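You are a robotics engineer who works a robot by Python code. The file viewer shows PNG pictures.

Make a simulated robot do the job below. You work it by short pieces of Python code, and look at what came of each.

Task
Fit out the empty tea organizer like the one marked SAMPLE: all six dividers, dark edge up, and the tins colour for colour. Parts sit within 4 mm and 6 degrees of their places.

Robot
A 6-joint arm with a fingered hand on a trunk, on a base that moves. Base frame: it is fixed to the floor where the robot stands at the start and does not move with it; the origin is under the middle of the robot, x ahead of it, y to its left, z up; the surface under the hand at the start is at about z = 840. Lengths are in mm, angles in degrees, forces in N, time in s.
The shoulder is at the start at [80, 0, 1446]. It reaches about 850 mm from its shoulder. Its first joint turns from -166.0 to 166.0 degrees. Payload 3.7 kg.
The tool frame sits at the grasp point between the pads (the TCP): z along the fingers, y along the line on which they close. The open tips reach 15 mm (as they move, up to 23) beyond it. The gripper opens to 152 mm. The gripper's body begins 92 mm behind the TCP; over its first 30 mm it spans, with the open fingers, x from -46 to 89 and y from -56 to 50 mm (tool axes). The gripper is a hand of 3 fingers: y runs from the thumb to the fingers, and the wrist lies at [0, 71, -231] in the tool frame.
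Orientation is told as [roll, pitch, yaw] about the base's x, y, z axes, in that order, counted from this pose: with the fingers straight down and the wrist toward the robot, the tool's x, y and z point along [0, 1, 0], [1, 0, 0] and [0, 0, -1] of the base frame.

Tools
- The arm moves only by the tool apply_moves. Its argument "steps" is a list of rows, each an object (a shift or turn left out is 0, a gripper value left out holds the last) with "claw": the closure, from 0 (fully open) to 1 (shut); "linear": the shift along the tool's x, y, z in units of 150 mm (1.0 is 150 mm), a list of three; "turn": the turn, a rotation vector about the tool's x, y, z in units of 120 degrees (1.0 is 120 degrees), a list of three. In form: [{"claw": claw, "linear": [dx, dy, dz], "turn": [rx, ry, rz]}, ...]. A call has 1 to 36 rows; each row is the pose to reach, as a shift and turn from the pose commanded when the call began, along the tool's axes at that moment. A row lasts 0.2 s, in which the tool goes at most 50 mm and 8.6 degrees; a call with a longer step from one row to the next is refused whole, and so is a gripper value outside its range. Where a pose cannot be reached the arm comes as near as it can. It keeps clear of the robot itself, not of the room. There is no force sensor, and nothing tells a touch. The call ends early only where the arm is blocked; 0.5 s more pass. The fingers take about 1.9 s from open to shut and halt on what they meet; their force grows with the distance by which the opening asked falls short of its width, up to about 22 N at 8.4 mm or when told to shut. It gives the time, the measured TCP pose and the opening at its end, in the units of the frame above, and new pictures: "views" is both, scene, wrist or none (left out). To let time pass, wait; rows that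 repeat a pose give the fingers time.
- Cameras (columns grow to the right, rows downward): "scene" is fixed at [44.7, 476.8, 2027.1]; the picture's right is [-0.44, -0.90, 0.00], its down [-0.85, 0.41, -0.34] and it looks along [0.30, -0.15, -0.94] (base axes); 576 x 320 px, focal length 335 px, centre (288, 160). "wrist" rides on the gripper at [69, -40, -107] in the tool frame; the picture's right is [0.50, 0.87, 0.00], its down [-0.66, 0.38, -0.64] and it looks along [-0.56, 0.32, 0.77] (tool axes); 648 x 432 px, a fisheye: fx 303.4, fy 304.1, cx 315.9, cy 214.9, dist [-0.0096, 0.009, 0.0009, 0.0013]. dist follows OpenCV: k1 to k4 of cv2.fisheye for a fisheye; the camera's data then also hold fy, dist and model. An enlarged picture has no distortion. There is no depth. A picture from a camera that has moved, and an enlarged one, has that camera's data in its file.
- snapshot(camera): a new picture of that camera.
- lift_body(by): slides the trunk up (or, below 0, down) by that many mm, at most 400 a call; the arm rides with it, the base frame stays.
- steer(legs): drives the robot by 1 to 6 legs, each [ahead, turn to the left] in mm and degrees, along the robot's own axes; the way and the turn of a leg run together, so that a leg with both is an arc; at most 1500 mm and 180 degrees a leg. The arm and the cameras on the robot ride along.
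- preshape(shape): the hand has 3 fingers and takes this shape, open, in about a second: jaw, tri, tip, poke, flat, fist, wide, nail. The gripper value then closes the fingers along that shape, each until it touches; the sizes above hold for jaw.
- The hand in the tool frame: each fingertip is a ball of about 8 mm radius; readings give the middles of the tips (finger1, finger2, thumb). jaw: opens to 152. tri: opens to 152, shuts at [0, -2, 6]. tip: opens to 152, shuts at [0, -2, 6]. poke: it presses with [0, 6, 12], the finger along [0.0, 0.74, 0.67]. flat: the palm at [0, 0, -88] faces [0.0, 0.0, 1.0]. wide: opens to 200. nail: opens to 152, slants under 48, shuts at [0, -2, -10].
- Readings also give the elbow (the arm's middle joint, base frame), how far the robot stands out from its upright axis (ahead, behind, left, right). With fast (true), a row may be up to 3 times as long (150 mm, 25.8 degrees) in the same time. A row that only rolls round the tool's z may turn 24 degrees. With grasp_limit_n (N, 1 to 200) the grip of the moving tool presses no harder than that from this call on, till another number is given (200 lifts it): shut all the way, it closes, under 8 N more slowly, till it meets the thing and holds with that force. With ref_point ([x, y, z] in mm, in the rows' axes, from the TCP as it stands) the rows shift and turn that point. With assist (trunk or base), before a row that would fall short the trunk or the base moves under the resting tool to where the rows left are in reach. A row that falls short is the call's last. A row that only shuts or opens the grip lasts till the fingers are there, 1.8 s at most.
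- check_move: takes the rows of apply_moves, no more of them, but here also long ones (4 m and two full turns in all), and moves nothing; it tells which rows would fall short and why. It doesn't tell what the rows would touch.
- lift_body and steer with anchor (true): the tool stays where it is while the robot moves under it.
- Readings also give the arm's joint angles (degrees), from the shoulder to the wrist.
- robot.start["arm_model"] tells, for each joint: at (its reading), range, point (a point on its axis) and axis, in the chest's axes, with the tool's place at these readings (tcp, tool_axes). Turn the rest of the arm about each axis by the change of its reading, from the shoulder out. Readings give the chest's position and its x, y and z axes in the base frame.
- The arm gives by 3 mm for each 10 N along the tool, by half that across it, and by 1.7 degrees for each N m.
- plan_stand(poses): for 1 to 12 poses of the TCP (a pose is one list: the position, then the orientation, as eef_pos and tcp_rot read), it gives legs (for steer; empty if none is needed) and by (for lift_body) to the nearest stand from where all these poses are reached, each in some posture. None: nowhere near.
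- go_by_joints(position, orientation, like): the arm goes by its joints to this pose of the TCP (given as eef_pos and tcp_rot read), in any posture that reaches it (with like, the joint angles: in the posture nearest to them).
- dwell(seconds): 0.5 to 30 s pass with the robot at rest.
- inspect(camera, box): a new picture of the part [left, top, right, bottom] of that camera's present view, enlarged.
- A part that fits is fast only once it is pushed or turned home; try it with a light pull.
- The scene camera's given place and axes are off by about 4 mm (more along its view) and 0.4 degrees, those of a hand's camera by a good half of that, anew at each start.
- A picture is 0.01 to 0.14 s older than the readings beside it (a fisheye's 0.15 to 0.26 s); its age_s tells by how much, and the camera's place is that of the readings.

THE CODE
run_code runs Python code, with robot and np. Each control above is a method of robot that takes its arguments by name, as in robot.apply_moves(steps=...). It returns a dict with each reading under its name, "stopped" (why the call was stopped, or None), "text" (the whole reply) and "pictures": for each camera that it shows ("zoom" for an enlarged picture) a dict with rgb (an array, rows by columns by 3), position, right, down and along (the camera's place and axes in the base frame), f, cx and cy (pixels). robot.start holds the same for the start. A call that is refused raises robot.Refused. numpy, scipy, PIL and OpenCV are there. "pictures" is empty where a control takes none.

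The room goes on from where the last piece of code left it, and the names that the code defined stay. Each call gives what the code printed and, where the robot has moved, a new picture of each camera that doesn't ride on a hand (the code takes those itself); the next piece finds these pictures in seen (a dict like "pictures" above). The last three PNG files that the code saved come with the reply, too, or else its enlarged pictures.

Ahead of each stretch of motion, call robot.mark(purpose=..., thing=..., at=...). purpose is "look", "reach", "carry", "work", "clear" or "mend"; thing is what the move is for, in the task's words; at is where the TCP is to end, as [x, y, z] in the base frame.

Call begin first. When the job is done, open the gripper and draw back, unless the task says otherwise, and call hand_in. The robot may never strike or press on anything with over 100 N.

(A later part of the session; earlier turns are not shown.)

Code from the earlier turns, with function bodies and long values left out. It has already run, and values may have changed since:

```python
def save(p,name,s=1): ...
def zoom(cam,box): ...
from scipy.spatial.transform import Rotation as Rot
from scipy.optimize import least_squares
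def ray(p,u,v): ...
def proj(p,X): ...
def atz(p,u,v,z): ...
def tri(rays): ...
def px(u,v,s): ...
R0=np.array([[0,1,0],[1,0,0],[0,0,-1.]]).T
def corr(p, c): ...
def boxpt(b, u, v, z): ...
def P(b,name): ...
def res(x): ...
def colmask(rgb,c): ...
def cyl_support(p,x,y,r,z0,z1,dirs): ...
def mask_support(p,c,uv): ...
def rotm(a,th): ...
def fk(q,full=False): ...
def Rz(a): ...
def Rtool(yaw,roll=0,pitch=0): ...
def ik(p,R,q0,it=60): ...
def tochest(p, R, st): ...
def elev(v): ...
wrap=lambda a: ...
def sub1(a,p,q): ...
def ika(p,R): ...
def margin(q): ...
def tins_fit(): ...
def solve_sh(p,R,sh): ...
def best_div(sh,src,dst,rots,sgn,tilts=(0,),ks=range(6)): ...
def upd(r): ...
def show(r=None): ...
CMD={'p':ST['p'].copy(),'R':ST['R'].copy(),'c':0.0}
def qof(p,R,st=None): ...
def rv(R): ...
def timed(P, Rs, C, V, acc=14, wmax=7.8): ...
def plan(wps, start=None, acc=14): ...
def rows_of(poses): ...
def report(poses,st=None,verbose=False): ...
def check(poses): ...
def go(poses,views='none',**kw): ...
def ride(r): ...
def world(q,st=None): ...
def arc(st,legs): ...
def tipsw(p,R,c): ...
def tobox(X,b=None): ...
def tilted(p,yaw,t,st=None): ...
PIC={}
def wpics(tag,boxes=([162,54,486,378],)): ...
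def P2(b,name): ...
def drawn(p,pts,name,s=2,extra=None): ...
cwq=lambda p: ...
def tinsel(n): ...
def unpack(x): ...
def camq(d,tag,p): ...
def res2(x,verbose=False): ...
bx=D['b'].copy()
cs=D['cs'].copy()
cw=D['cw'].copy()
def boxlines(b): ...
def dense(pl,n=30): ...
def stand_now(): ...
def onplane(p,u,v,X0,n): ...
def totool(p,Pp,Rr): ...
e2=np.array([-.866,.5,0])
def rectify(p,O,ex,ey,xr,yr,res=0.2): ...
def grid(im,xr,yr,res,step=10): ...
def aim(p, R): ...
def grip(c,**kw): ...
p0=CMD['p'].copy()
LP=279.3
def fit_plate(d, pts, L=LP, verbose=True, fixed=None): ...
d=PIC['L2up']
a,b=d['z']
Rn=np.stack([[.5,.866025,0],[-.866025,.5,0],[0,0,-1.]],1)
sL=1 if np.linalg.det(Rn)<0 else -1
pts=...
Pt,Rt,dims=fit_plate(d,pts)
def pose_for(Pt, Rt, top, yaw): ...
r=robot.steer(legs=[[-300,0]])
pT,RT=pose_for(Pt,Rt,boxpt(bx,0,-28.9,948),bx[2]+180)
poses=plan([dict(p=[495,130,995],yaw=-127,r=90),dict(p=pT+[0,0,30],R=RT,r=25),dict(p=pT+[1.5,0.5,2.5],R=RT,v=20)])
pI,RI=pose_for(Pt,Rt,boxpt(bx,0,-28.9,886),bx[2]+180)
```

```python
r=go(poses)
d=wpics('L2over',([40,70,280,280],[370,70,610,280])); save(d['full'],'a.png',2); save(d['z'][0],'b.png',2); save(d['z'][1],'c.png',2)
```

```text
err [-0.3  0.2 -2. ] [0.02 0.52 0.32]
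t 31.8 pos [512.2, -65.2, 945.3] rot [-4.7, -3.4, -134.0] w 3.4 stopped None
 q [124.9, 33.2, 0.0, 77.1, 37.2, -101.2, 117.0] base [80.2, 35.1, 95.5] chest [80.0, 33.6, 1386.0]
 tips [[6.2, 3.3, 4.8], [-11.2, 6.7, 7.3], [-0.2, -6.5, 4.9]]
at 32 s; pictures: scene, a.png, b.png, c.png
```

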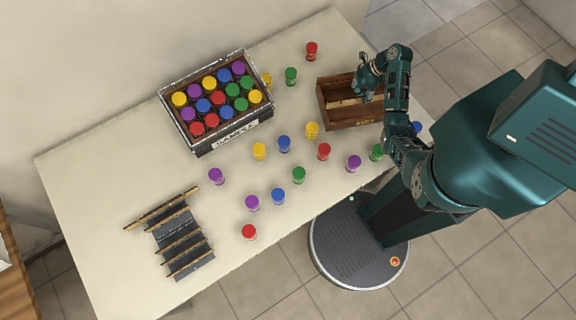

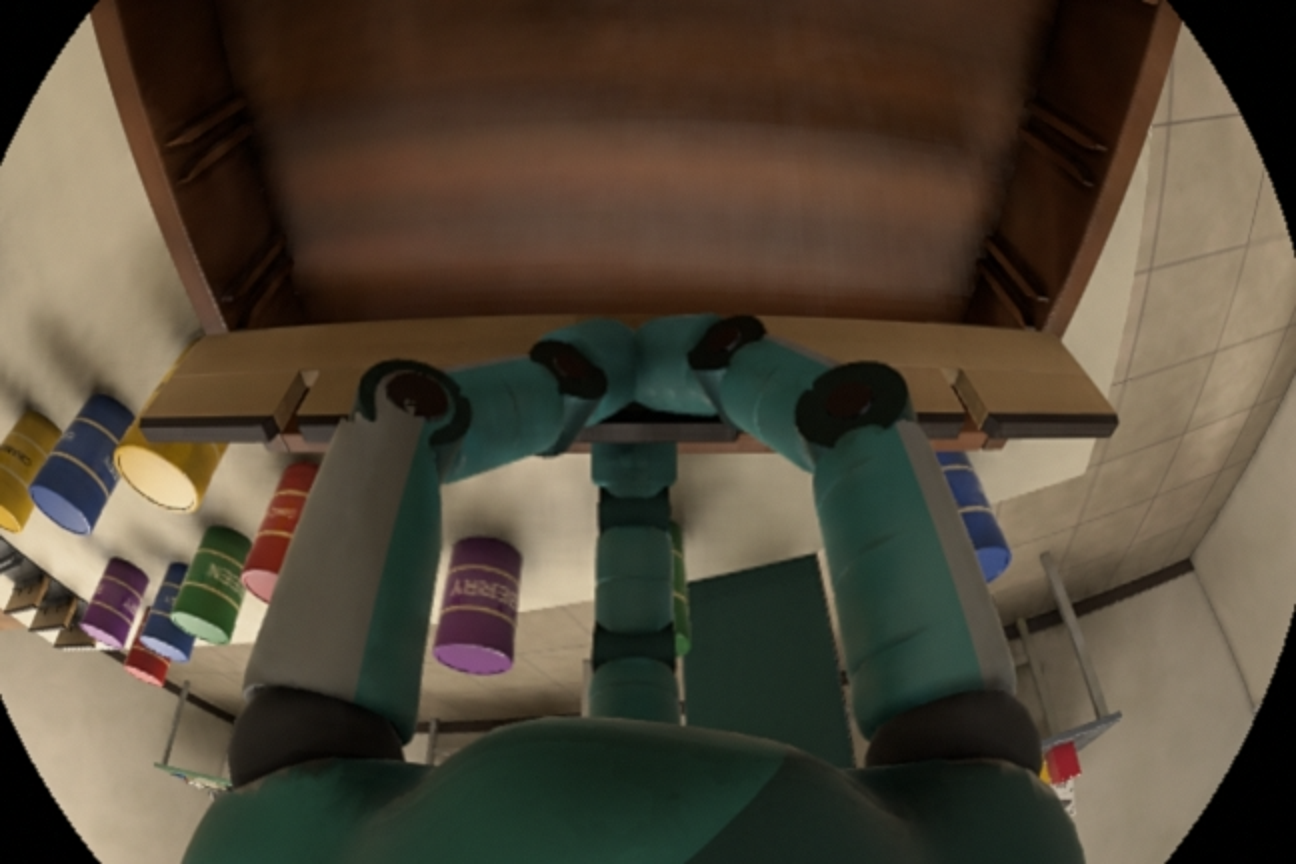

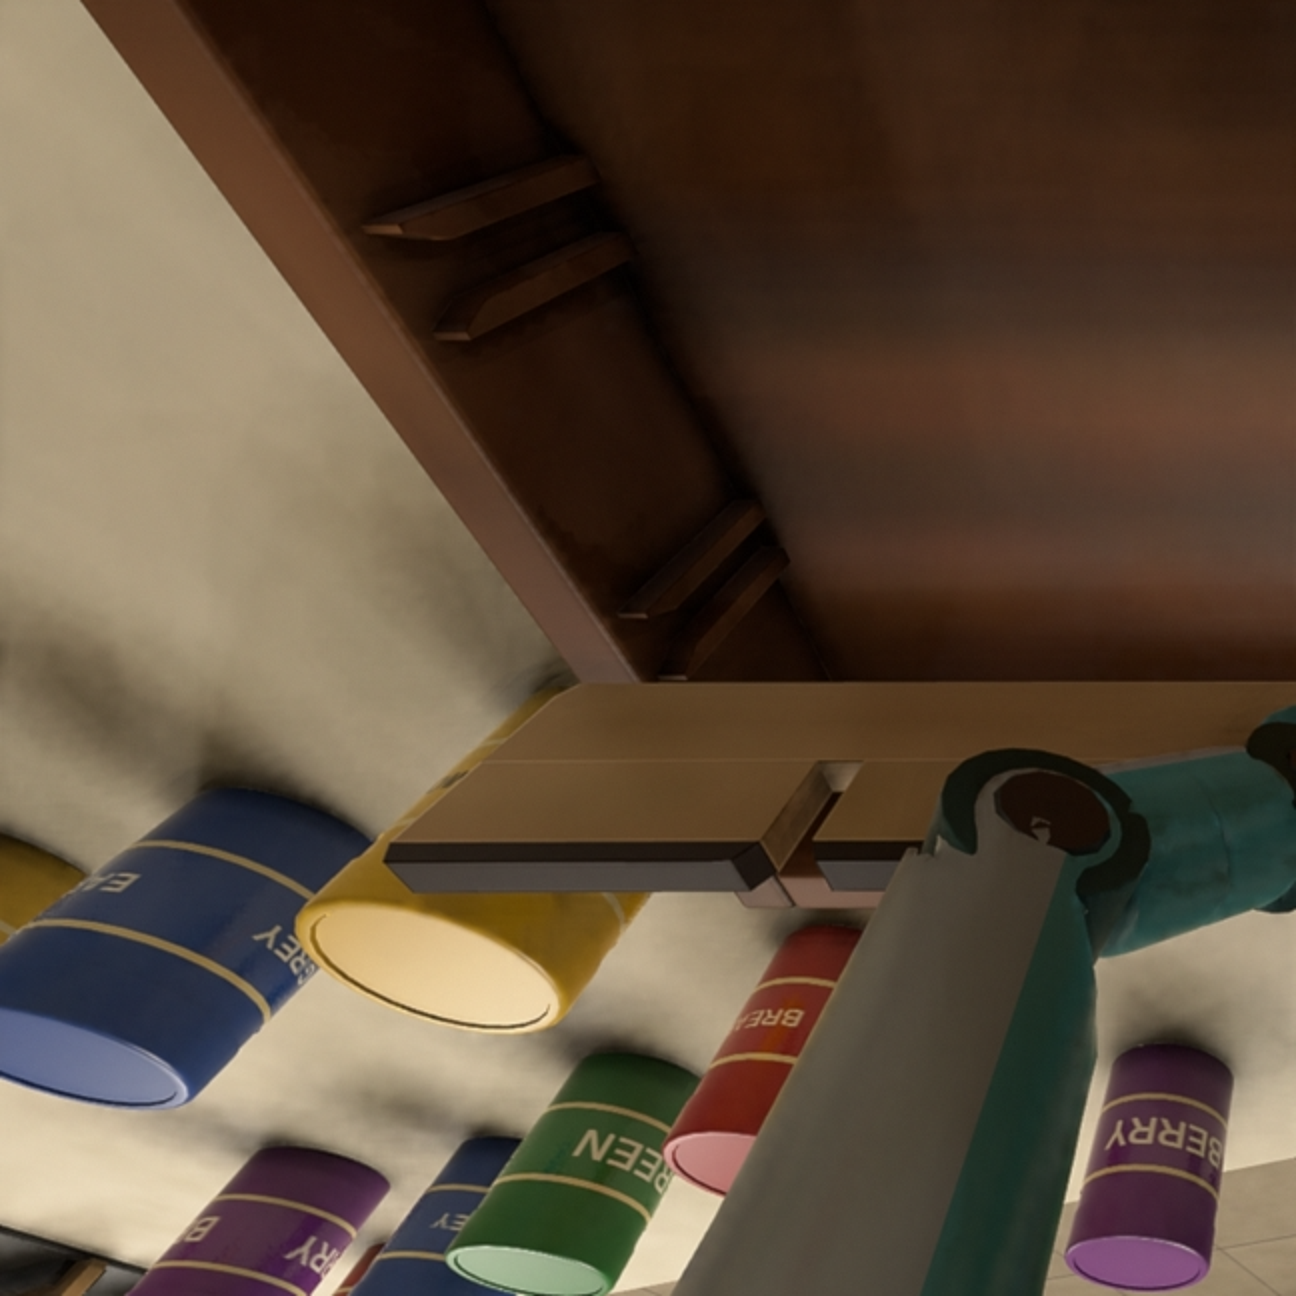

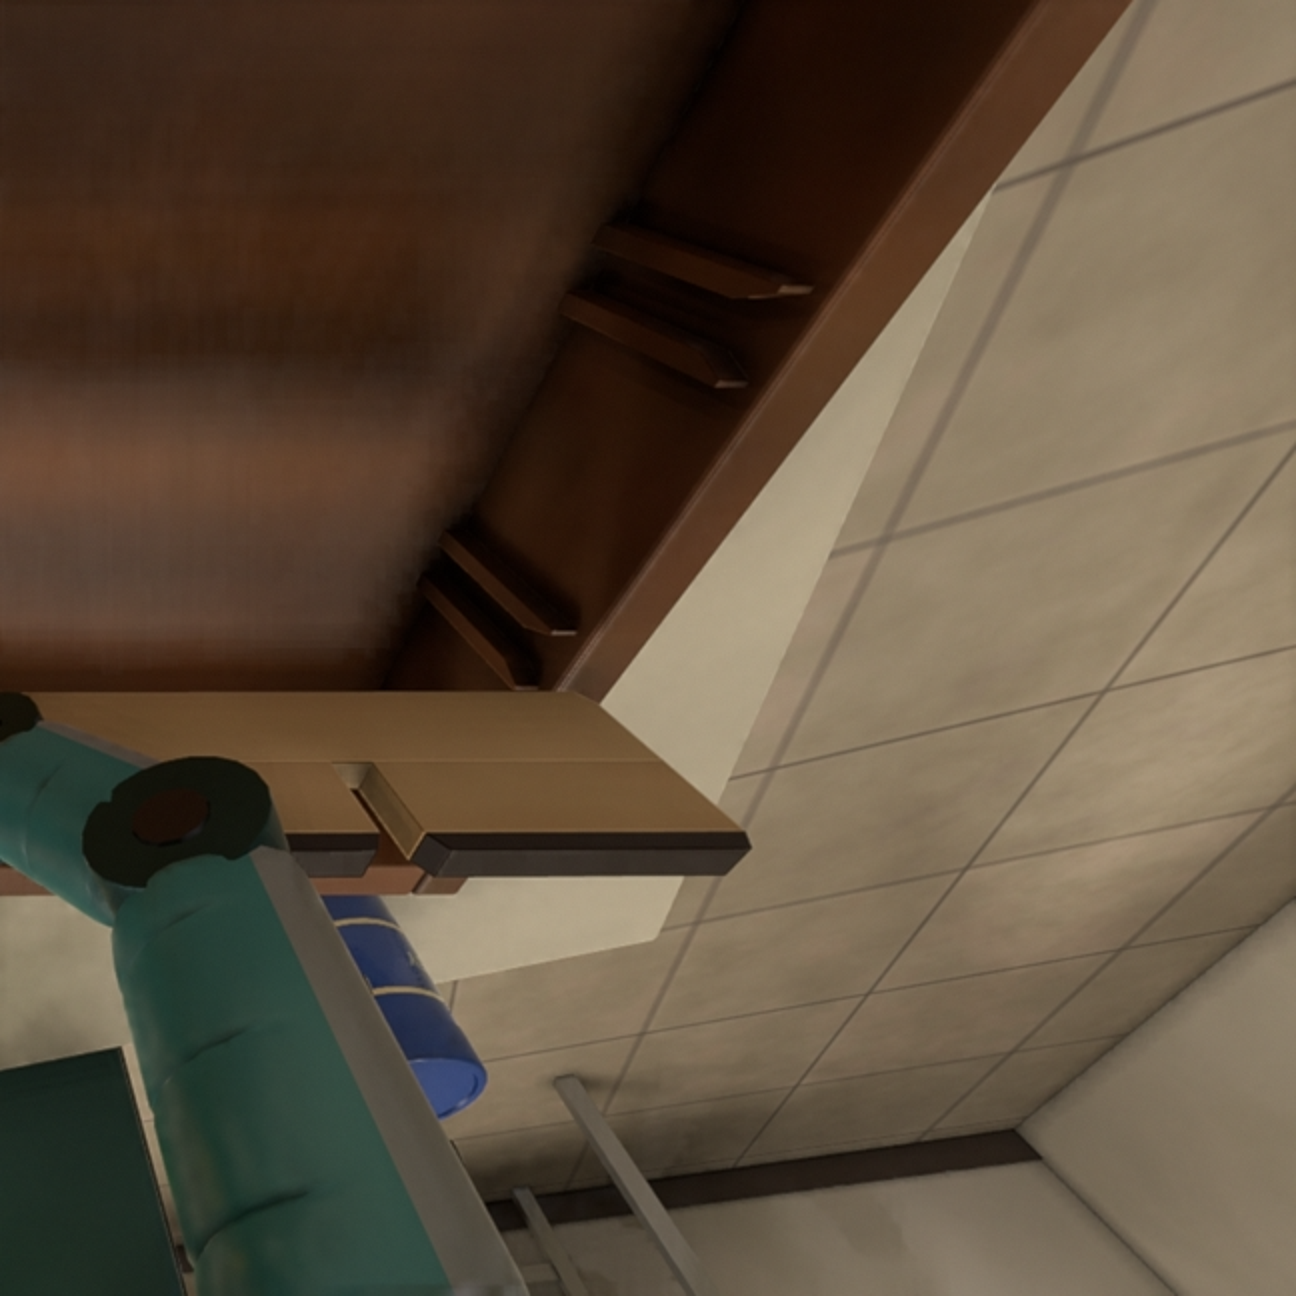

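```python
def fit_box(pts,b=None,verbose=True,tiltw=0.3):
    # rigid offset of the box model in this view: shift, rotation (deg) about its middle
    b=bx if b is None else b; c=np.array([b[0],b[1],890.])
    def T(x,X): return c+Rot.from_rotvec(np.radians(x[3:])).as_matrix()@(X-c)+x[:3]
    def f(x):
        r=[]
        for p,n,u,v in pts:
            X=P2(b,n) if isinstance(n,str) else boxpt(b,*n)
            r+=list(proj(corr(p,cw),T(x,X))[0]-px(u,v,2))
        return np.r_[r,x[3:5]/tiltw]
    s=least_squares(f,np.zeros(6),loss='soft_l1')
    if verbose: print('box offset',s.x,'res',s.fun.round(1))
    Rb=Rot.from_rotvec(np.radians(s.x[3:])).as_matrix()
    # frame: x = depth (v), y = length (u), z up; origin at the middle, z=890
    return c+s.x[:3],Rb@Rz(b[2])
def inbox(B,X): 
    d=(np.atleast_2d(X)-B[0])@B[1]; return np.stack([d[:,1],d[:,0],d[:,2]+890],1)
def plate_report(B,d,Pt,Rt,L=LP,H=42):
    o=d['p']+d['R']@Pt; Rw=d['R']@Rt
    for nm,X in [('top a',[L/2,0,0]),('top b',[-L/2,0,0]),('bot a',[L/2,0,-H]),('bot b',[-L/2,0,-H])]: print(nm,'u,v,z',inbox(B,o+Rw@X)[0])
d=PIC['L2over']; a,b=d['z']
bp=[(a,'rLBBw',364,230),(a,'rLBBi',401,230),(a,'rLBFw',436,336),(a,'rLBFi',469,337),(a,'rLFBw',619,616),(a,'rLFBi',647,616),(a,'rLFFw',660,678),(a,'rLFFi',686,678),(a,'FLot',748,907),
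(b,'rRBBi',780,290),(b,'rRBBw',812,290),(b,'rRBFi',716,385),(b,'rRBFw',746,385),(b,'rRFBi',553,633),(b,'rRFBw',577,633),(b,'rRFFi',514,687),(b,'rRFFw',538,687),(b,'FRot',457,893)]
B=fit_box(bp)
pts=[(a,'tn',1,384,862),(a,'tf',1,412,892),(a,'mid',1,485,760),(a,'ce',1,555,695),(a,'cb',1,579,683),(a,'so',1,818,760),(a,'si',1,862,761),
(b,'tn',-1,751,848),(b,'tf',-1,727,875),(b,'mid',-1,665,761),(b,'ce',-1,597,702),(b,'cb',-1,574,692),(b,'so',-1,374,763),(b,'si',-1,333,763)]
Pt,Rt,dims=fit_plate(d,pts); plate_report(B,d,Pt,Rt)
zs4=zoom('scene',[310,62,410,135]); save(zs4,'a.png',2.4)
```

```text
box offset [-0.04 -1.98 -1.27 -0.1  -0.34  0.14] res [ 0.6 -0.6 -0.7 -0.5  0.1  0.3 -0.4 -0.2  0.9  0.1 -0.2  0.1  0.9  0.3  0.2  0.2  0.1  1.1  0.5 -0.5 -0.5 -0.4  0.8 -0.3 -0.2 -0.3 -0.3 -0.  -1.  -0.   0.7
  0.8 -0.5  0.8 -1.3  0.9 -0.3 -1.1]
x [-2.39  1.37 -1.22 -5.8  -0.87 -0.6  41.57 21.09  2.35  3.07 90.09 83.32  5.69] 
res [-0.9 -0.1  0.5 -0.7 -0.2  1.1 -0.1 -0.6  0.8 -0.1 -0.3  0.6  0.3  0.1  0.9  0.4 -0.6 -0.4 -1.8  0.3  0.7 -0.1  0.9  0.1 -0.3 -0.3  0.4 -0.3] 
Rn [[-0.5, -0.87, 0.0], [-0.87, 0.5, 0.0], [-0.0, 0.0, -1.0]]
top a u,v,z [142.35 -27.74 948.86]
top b u,v,z [-136.95  -28.57  947.61]
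bot a u,v,z [142.54 -27.97 906.86]
bot b u,v,z [-136.76  -28.8   905.61]
at 32 s; pictures: a.png
```

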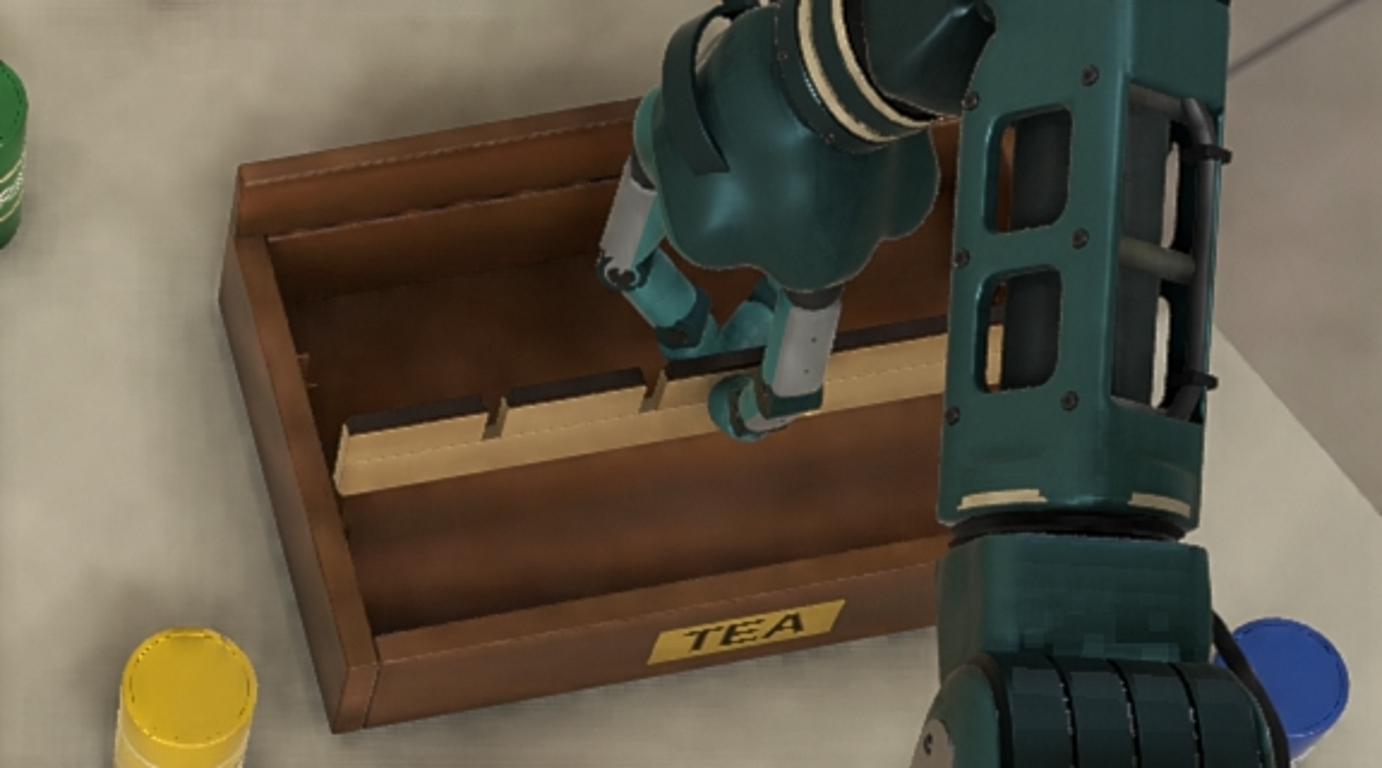

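```python
def pose_in_box(B,Pt,Rt,u,v,z,yawrel):
    y=Rz(yawrel)[:,0]; zz=np.array([0,0,1.]); Rw=B[1]@np.stack([np.cross(y,zz),y,zz],1)
    R=Rw@Rt.T; return B[0]+B[1]@[v,u,z-890]-R@Pt,R
robot.mark(purpose='work',thing='first long divider',at=[511,-68,886])
pa,Ra=aim(*pose_in_box(B,Pt,Rt,0,-28.9,943,180)); pb,Rb=aim(*pose_in_box(B,Pt,Rt,0,-28.9,920,180))
poses=plan([dict(p=pa,R=Ra,v=4,r=1.5),dict(p=pb,R=Rb,v=6)])
report(poses); r=go(poses)
d=wpics('L2in',([40,70,280,280],[370,70,610,280])); save(d['z'][0],'b.png',2); save(d['z'][1],'c.png',2)
```

```text
rows 6 joint margins [ 39.  91.  69. 127.  14.  55.] max step 0.9
err [-0.3  1.7 -5.3] [-0.06  0.19  0.19]
t 33.5 pos [511.0, -66.1, 913.8] rot [-4.0, -3.3, -134.0] w 3.4 stopped None
 q [125.2, 31.5, 0.0, 73.4, 36.6, -96.5, 113.0] base [80.2, 35.1, 95.5] chest [80.4, 33.6, 1386.0]
 tips [[6.2, 3.3, 4.8], [-11.2, 6.7, 7.3], [-0.2, -6.5, 4.9]]
at 33 s; pictures: scene, b.png, c.png
```

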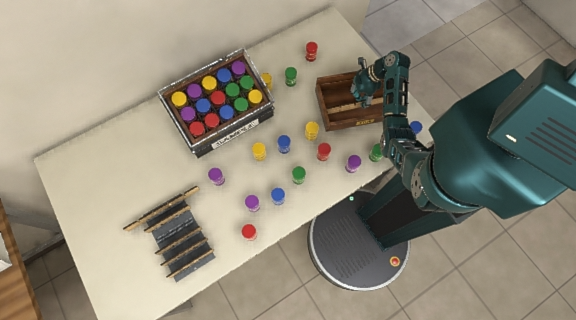

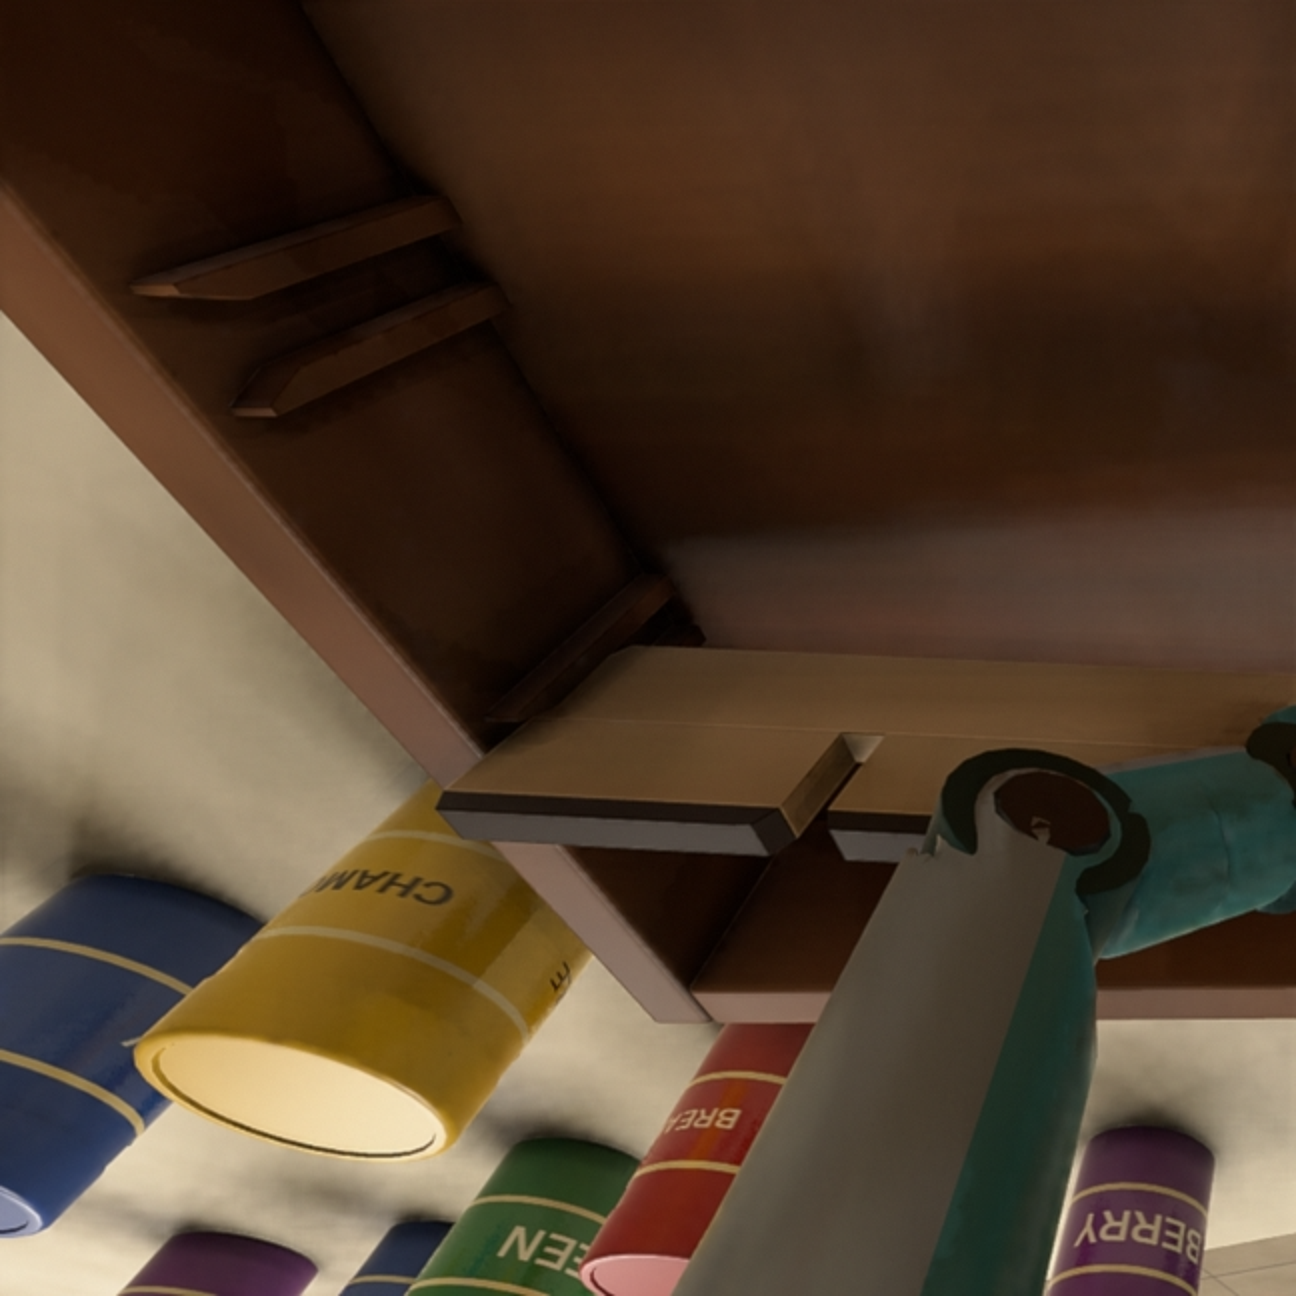

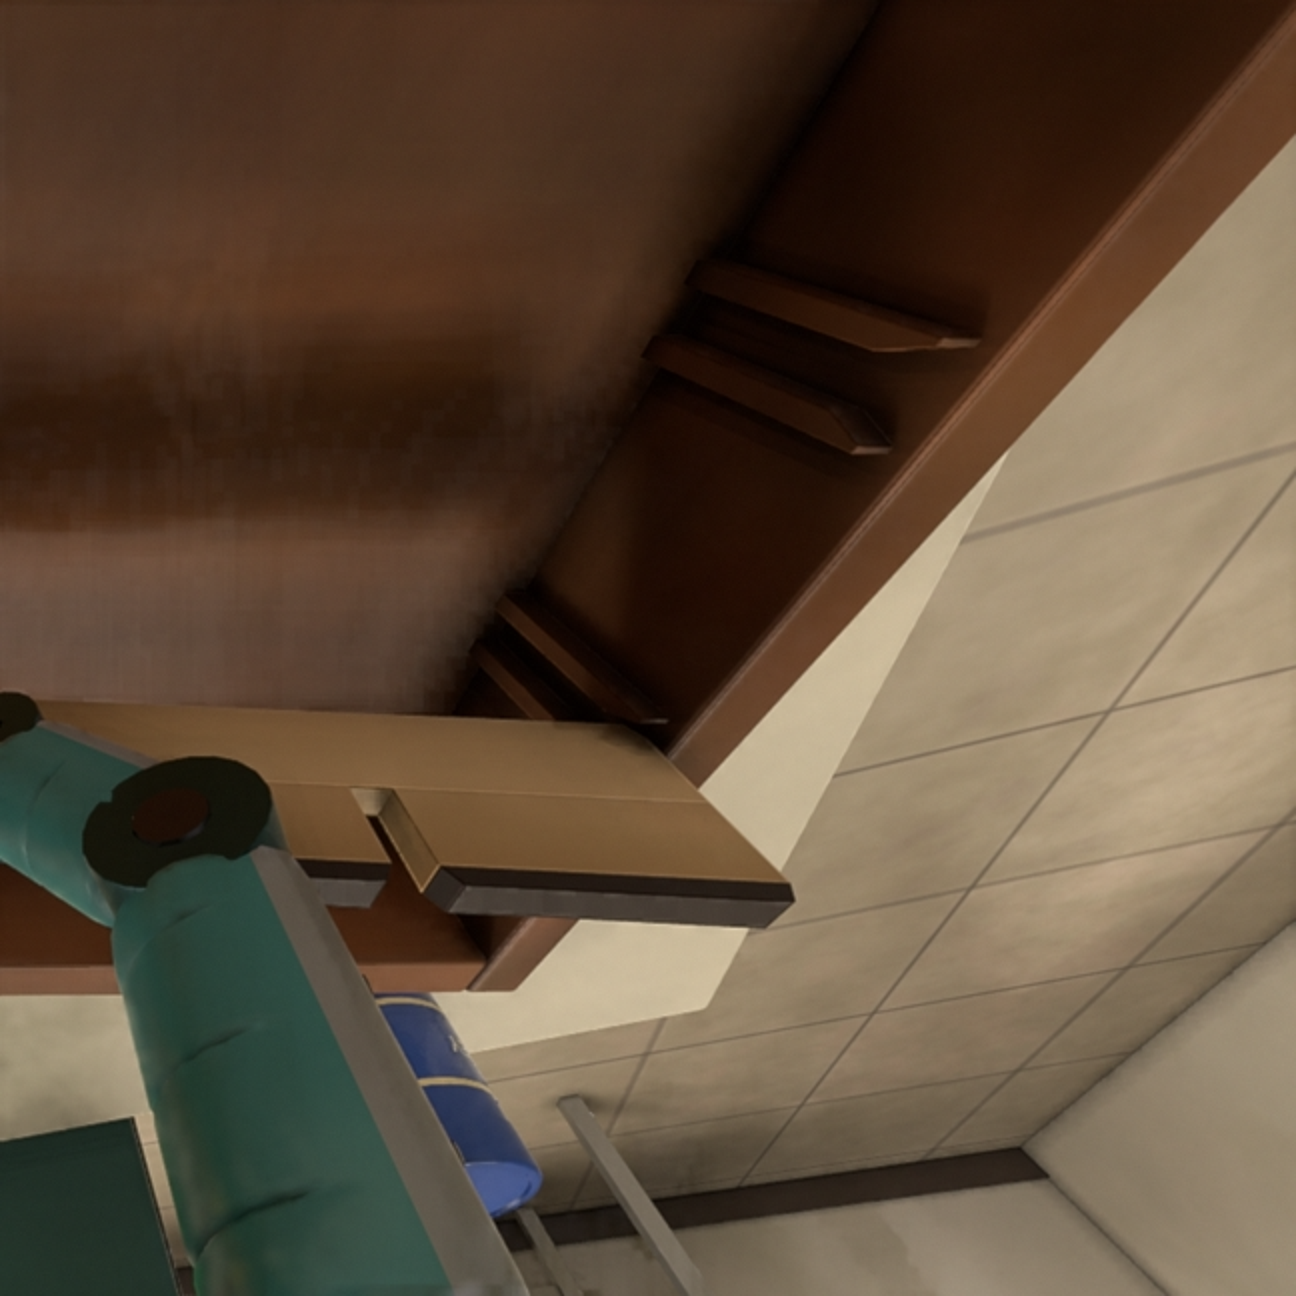

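```python
d=PIC['L2in']; a,b=d['z']
bp=[(a,'rLBBw',131,289),(a,'rLBBi',176,290),(a,'rLBFw',234,412),(a,'rLBFi',274,413),(a,'rLFBw',488,721),(a,'FLot',654,1022),
(b,'rRBBi',940,343),(b,'rRBBw',980,343),(b,'rRBFi',854,450),(b,'rRBFw',891,449),(b,'rRFBi',643,721),(b,'rRFBw',668,721),(b,'FRot',516,991)]
B=fit_box(bp)
DIM=np.array([41.7,21.2,2.35,3.1,90.15,83.3,5.7])
pts=[(a,'tn',1,439,810),(a,'tf',1,463,839),(a,'ce',1,610,656),(a,'cb',1,631,646),(a,'so',1,841,733),(a,'si',1,883,735),
(b,'tn',-1,795,901),(b,'tf',-1,769,927),(b,'mid',-1,704,801),(b,'so',-1,392,790),(b,'si',-1,351,788)]
Pt,Rt,dims=fit_plate(d,pts,fixed=DIM); plate_report(B,d,Pt,Rt)
e=zoom('wrist',[490,140,570,220]); e['rgb']=np.clip(e['rgb']*1.7,0,255); save(e,'a.png',2)
zs4=zoom('scene',[310,62,410,135]); save(zs4,'b.png',2.4)
```

```text
box offset [-0.18 -2.46 -2.39  0.02 -0.14  0.26] res [ 0.9 -0.1 -0.6 -0.5  0.3  0.4 -0.4 -0.1 -0.3 -0.3  2.6  2.   1.4 -0.5 -0.9 -0.5  1.5  0.  -0.7  0.5 -0.5  0.1 -0.1  0.  -1.1  0.8  0.1 -0.5]
x [-2.91  1.56 -1.07 -6.49  3.71 -0.51 41.7  21.2   2.34  3.09 90.15 83.31  5.69] 
res [-1.2 -0.   0.7 -0.4 -0.8  0.3  0.9  0.5  0.2  0.   0.5  0.   0.5  0.3 -1.5 -0.2  1.2  1.   0.2 -0.7 -0.6 -0.7  0.1  0.  -0.1 -0.1 -0.   0.2 -0.2] 
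Rn [[-0.5, -0.87, 0.0], [-0.87, 0.5, 0.0], [-0.0, 0.0, -1.0]]
top a u,v,z [141.4  -29.96 906.26]
top b u,v,z [-136.98  -29.9   928.84]
bot a u,v,z [138.01 -29.03 864.4 ]
bot b u,v,z [-140.38  -28.97  886.98]
at 33 s; pictures: a.png, b.png
```

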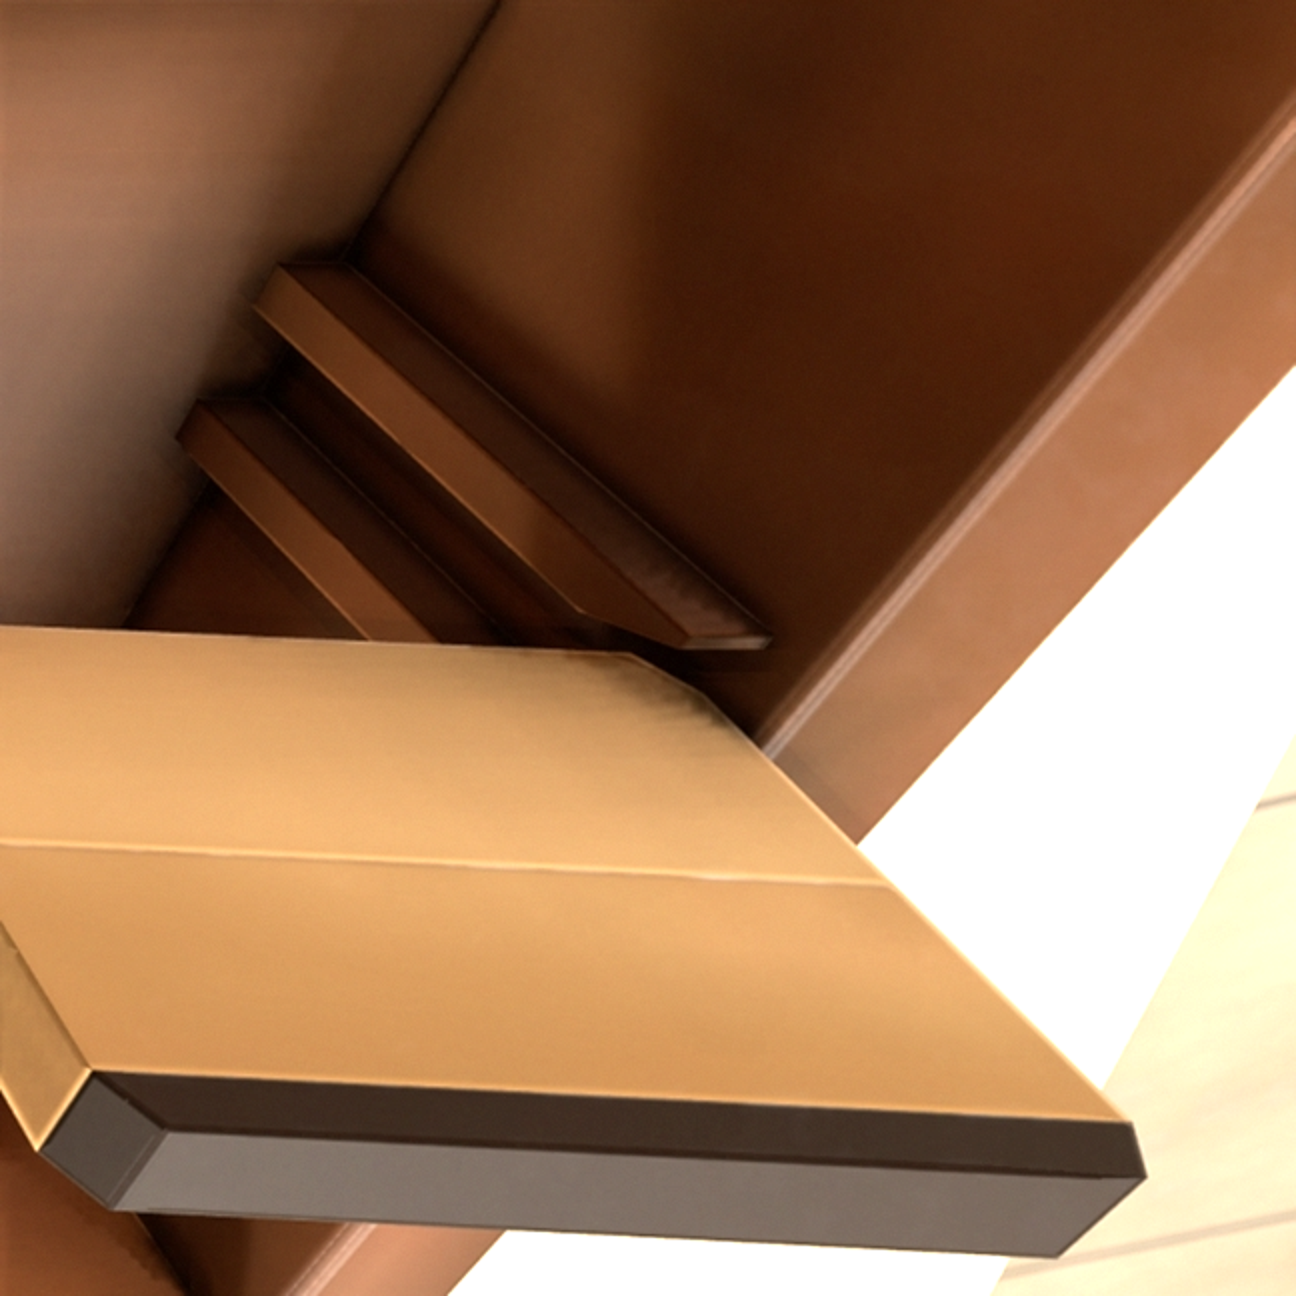

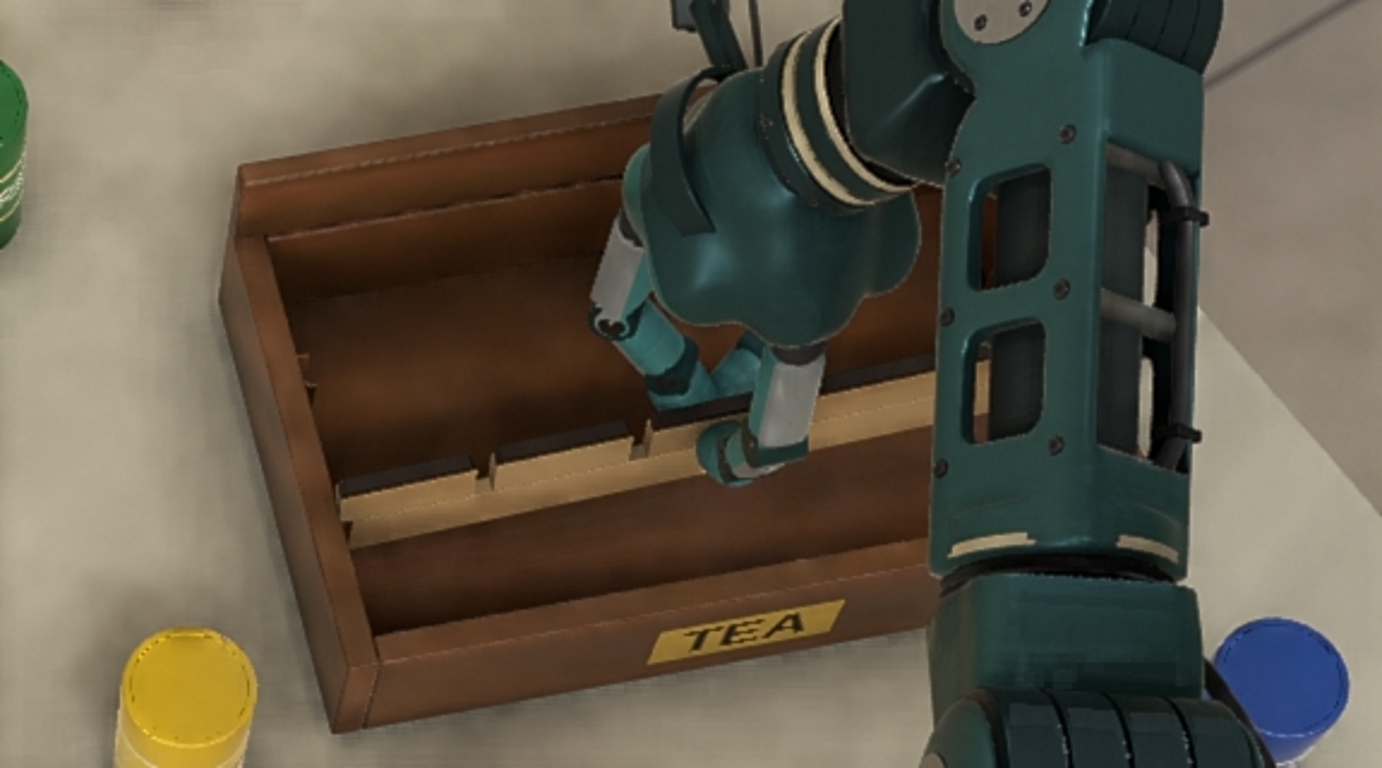

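```python
robot.mark(purpose='work',thing='first long divider',at=[511,-68,886])
pb,Rb=aim(*pose_in_box(B,Pt,Rt,0.2,-28.9,905,180))
print(pb-CMD['p'],rv(Rb@CMD['R'].T))
poses=plan([dict(p=pb,R=Rb,v=5)])
report(poses); r=go(poses)
d=wpics('L2in2',([40,70,280,280],[370,70,610,280])); save(d['z'][0],'b.png',2); save(d['z'][1],'c.png',2)
```

```text
[  0.52  -2.09 -12.68] [ 4.81  0.06 -0.04]
rows 7 joint margins [ 37.  90.  65. 123.  18.  59.] max step 1.2
err [-0.8  2.2  3.1] [0.08 0.06 0.15]
t 35.2 pos [511.0, -67.7, 909.5] rot [-7.4, 0.3, -134.0] w 3.8 stopped None
 q [127.3, 34.0, 0.0, 66.6, 41.1, -95.7, 111.0] base [80.2, 35.1, 95.6] chest [78.2, 35.8, 1386.6]
 tips [[4.3, 2.5, 3.8], [-11.0, 7.6, 7.6], [-0.2, -6.5, 4.9]]
at 35 s; pictures: scene, b.png, c.png
```

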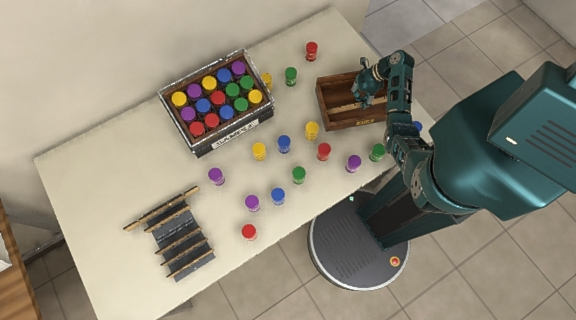

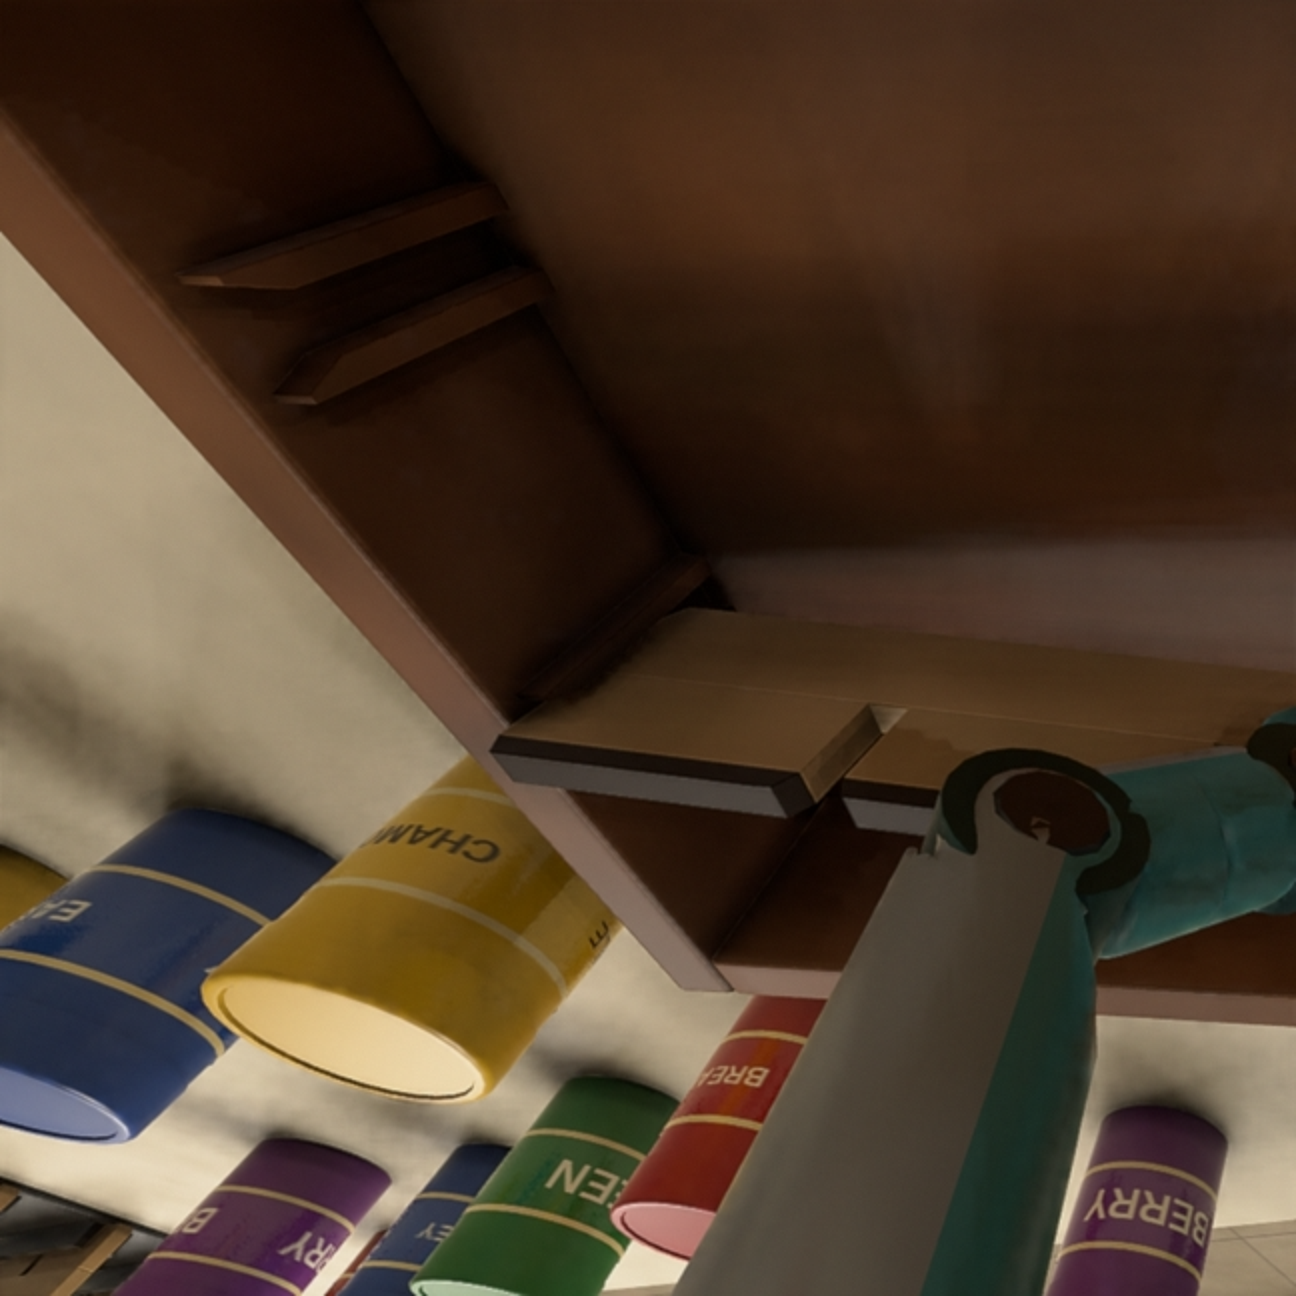

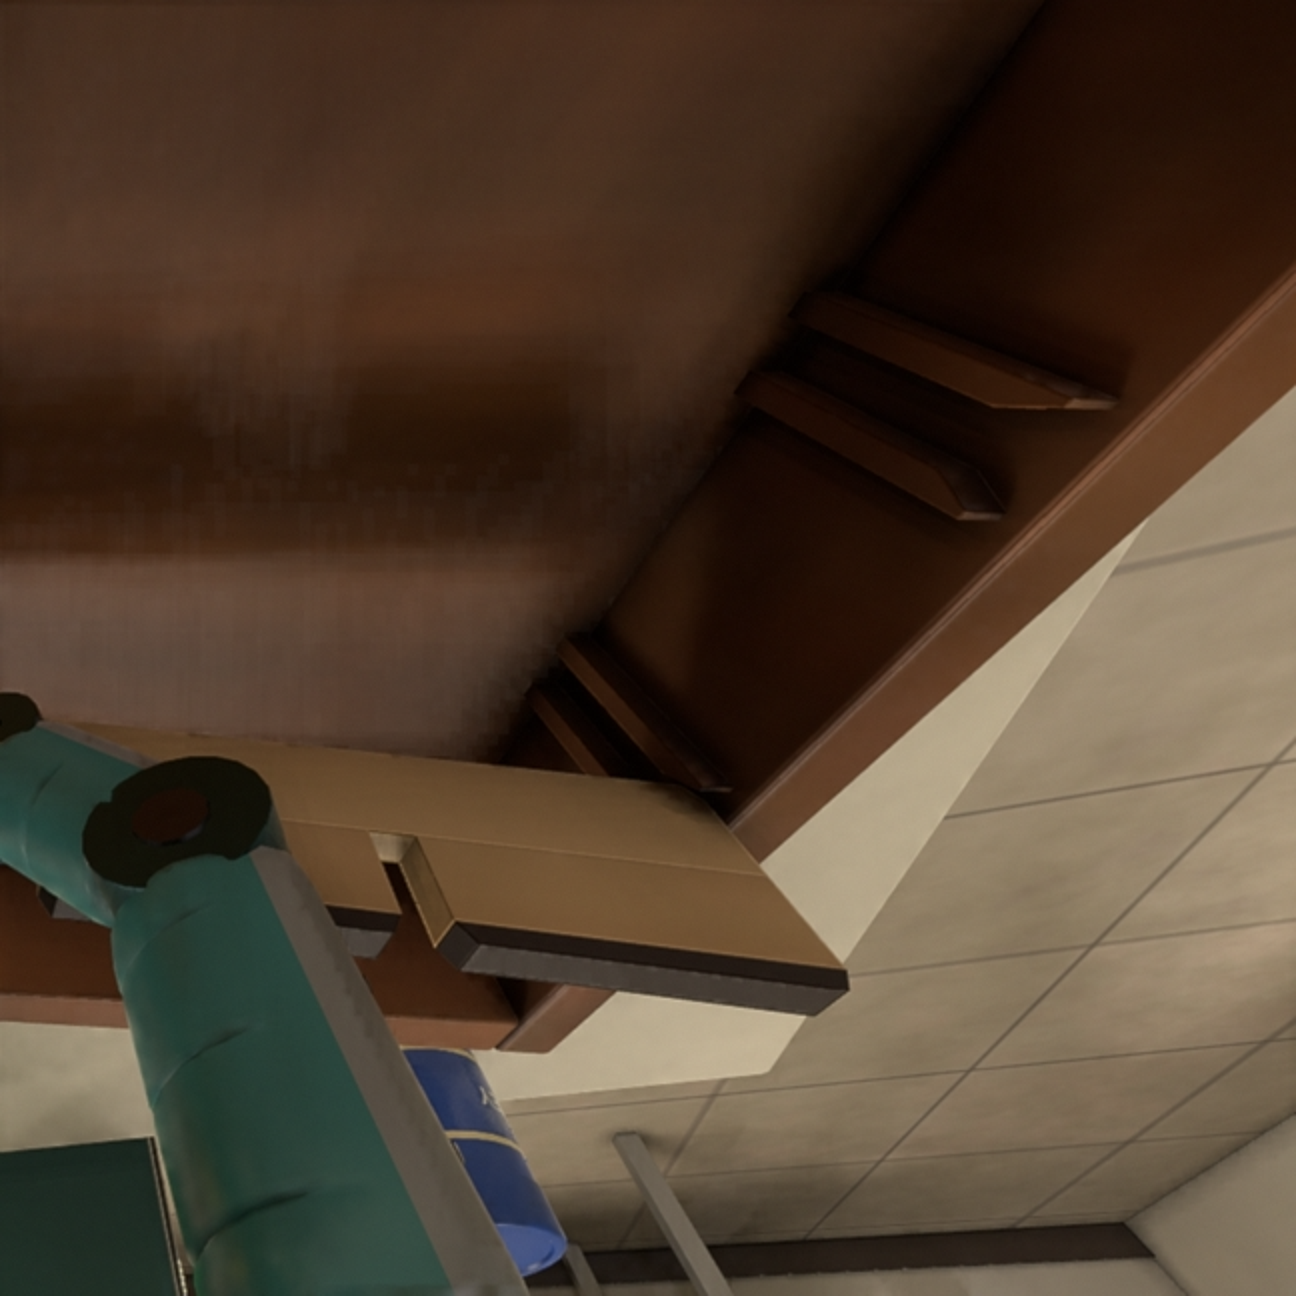

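```python
d=PIC['L2in2']; a,b=d['z']
bp=[(a,'rLBBw',176,278),(a,'rLBBi',219,280),(a,'rLBFw',275,398),(a,'rLBFi',313,401),(a,'rLFBw',523,695),(a,'FLot',682,989),
(b,'rRBBi',1072,402),(b,'rRBBw',1118,403),(b,'rRBFi',961,517),(b,'rRBFw',1003,515),(b,'rRFBi',703,790),(b,'rRFBw',730,791),(b,'FRot',547,1052)]
B=fit_box(bp)
pts=[(a,'tn',1,491,753),(a,'tf',1,513,782),(a,'ce',1,668,617),(a,'cb',1,690,608),(a,'so',1,868,705),(a,'si',1,906,709),
(b,'tn',-1,849,990),(b,'tf',-1,817,1016),(b,'mid',-1,767,875),(b,'so',-1,415,836),(b,'si',-1,370,832)]
Pt,Rt,dims=fit_plate(d,pts,fixed=DIM); plate_report(B,d,Pt,Rt)
zs4=zoom('scene',[310,62,410,135]); drawn(corr(zs4,cs),[dense(a) for a in boxlines(bx)[:2]],'b.png',2.4)
```

```text
box offset [-1.21 -2.68 -0.8   0.02 -0.51 -0.06] res [ 1.9  0.2 -0.7 -0.3  1.   0.1 -0.6 -0.7 -2.3  0.8  1.   0.3  0.6 -0.1 -1.1  0.1  1.5 -0.8 -0.2  0.9 -1.  -0.5  0.2 -0.3 -0.5  2.   0.1 -1.7]
x [-4.17  0.69 -3.19 -6.6   9.39 -1.06 41.71 21.19  2.35  3.09 90.15 83.31  5.7 ] 
res [-0.1  0.1  1.3 -0.3 -1.1 -0.  -0.4  0.5 -0.2 -0.3  0.5 -0.1  1.3  0.5  0.  -0.5 -1.4  0.6  0.2  0.1 -0.3 -0.6  0.2 -0.2  0.  -0.1 -0.1  0.1 -0. ] 
Rn [[-0.5, -0.87, 0.0], [-0.87, 0.5, 0.0], [-0.0, 0.0, -1.0]]
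top a u,v,z [141.12 -29.   900.54]
top b u,v,z [-136.84  -28.71  927.89]
bot a u,v,z [137.01 -29.09 858.74]
bot b u,v,z [-140.95  -28.8   886.1 ]
at 35 s; pictures: b.png
```

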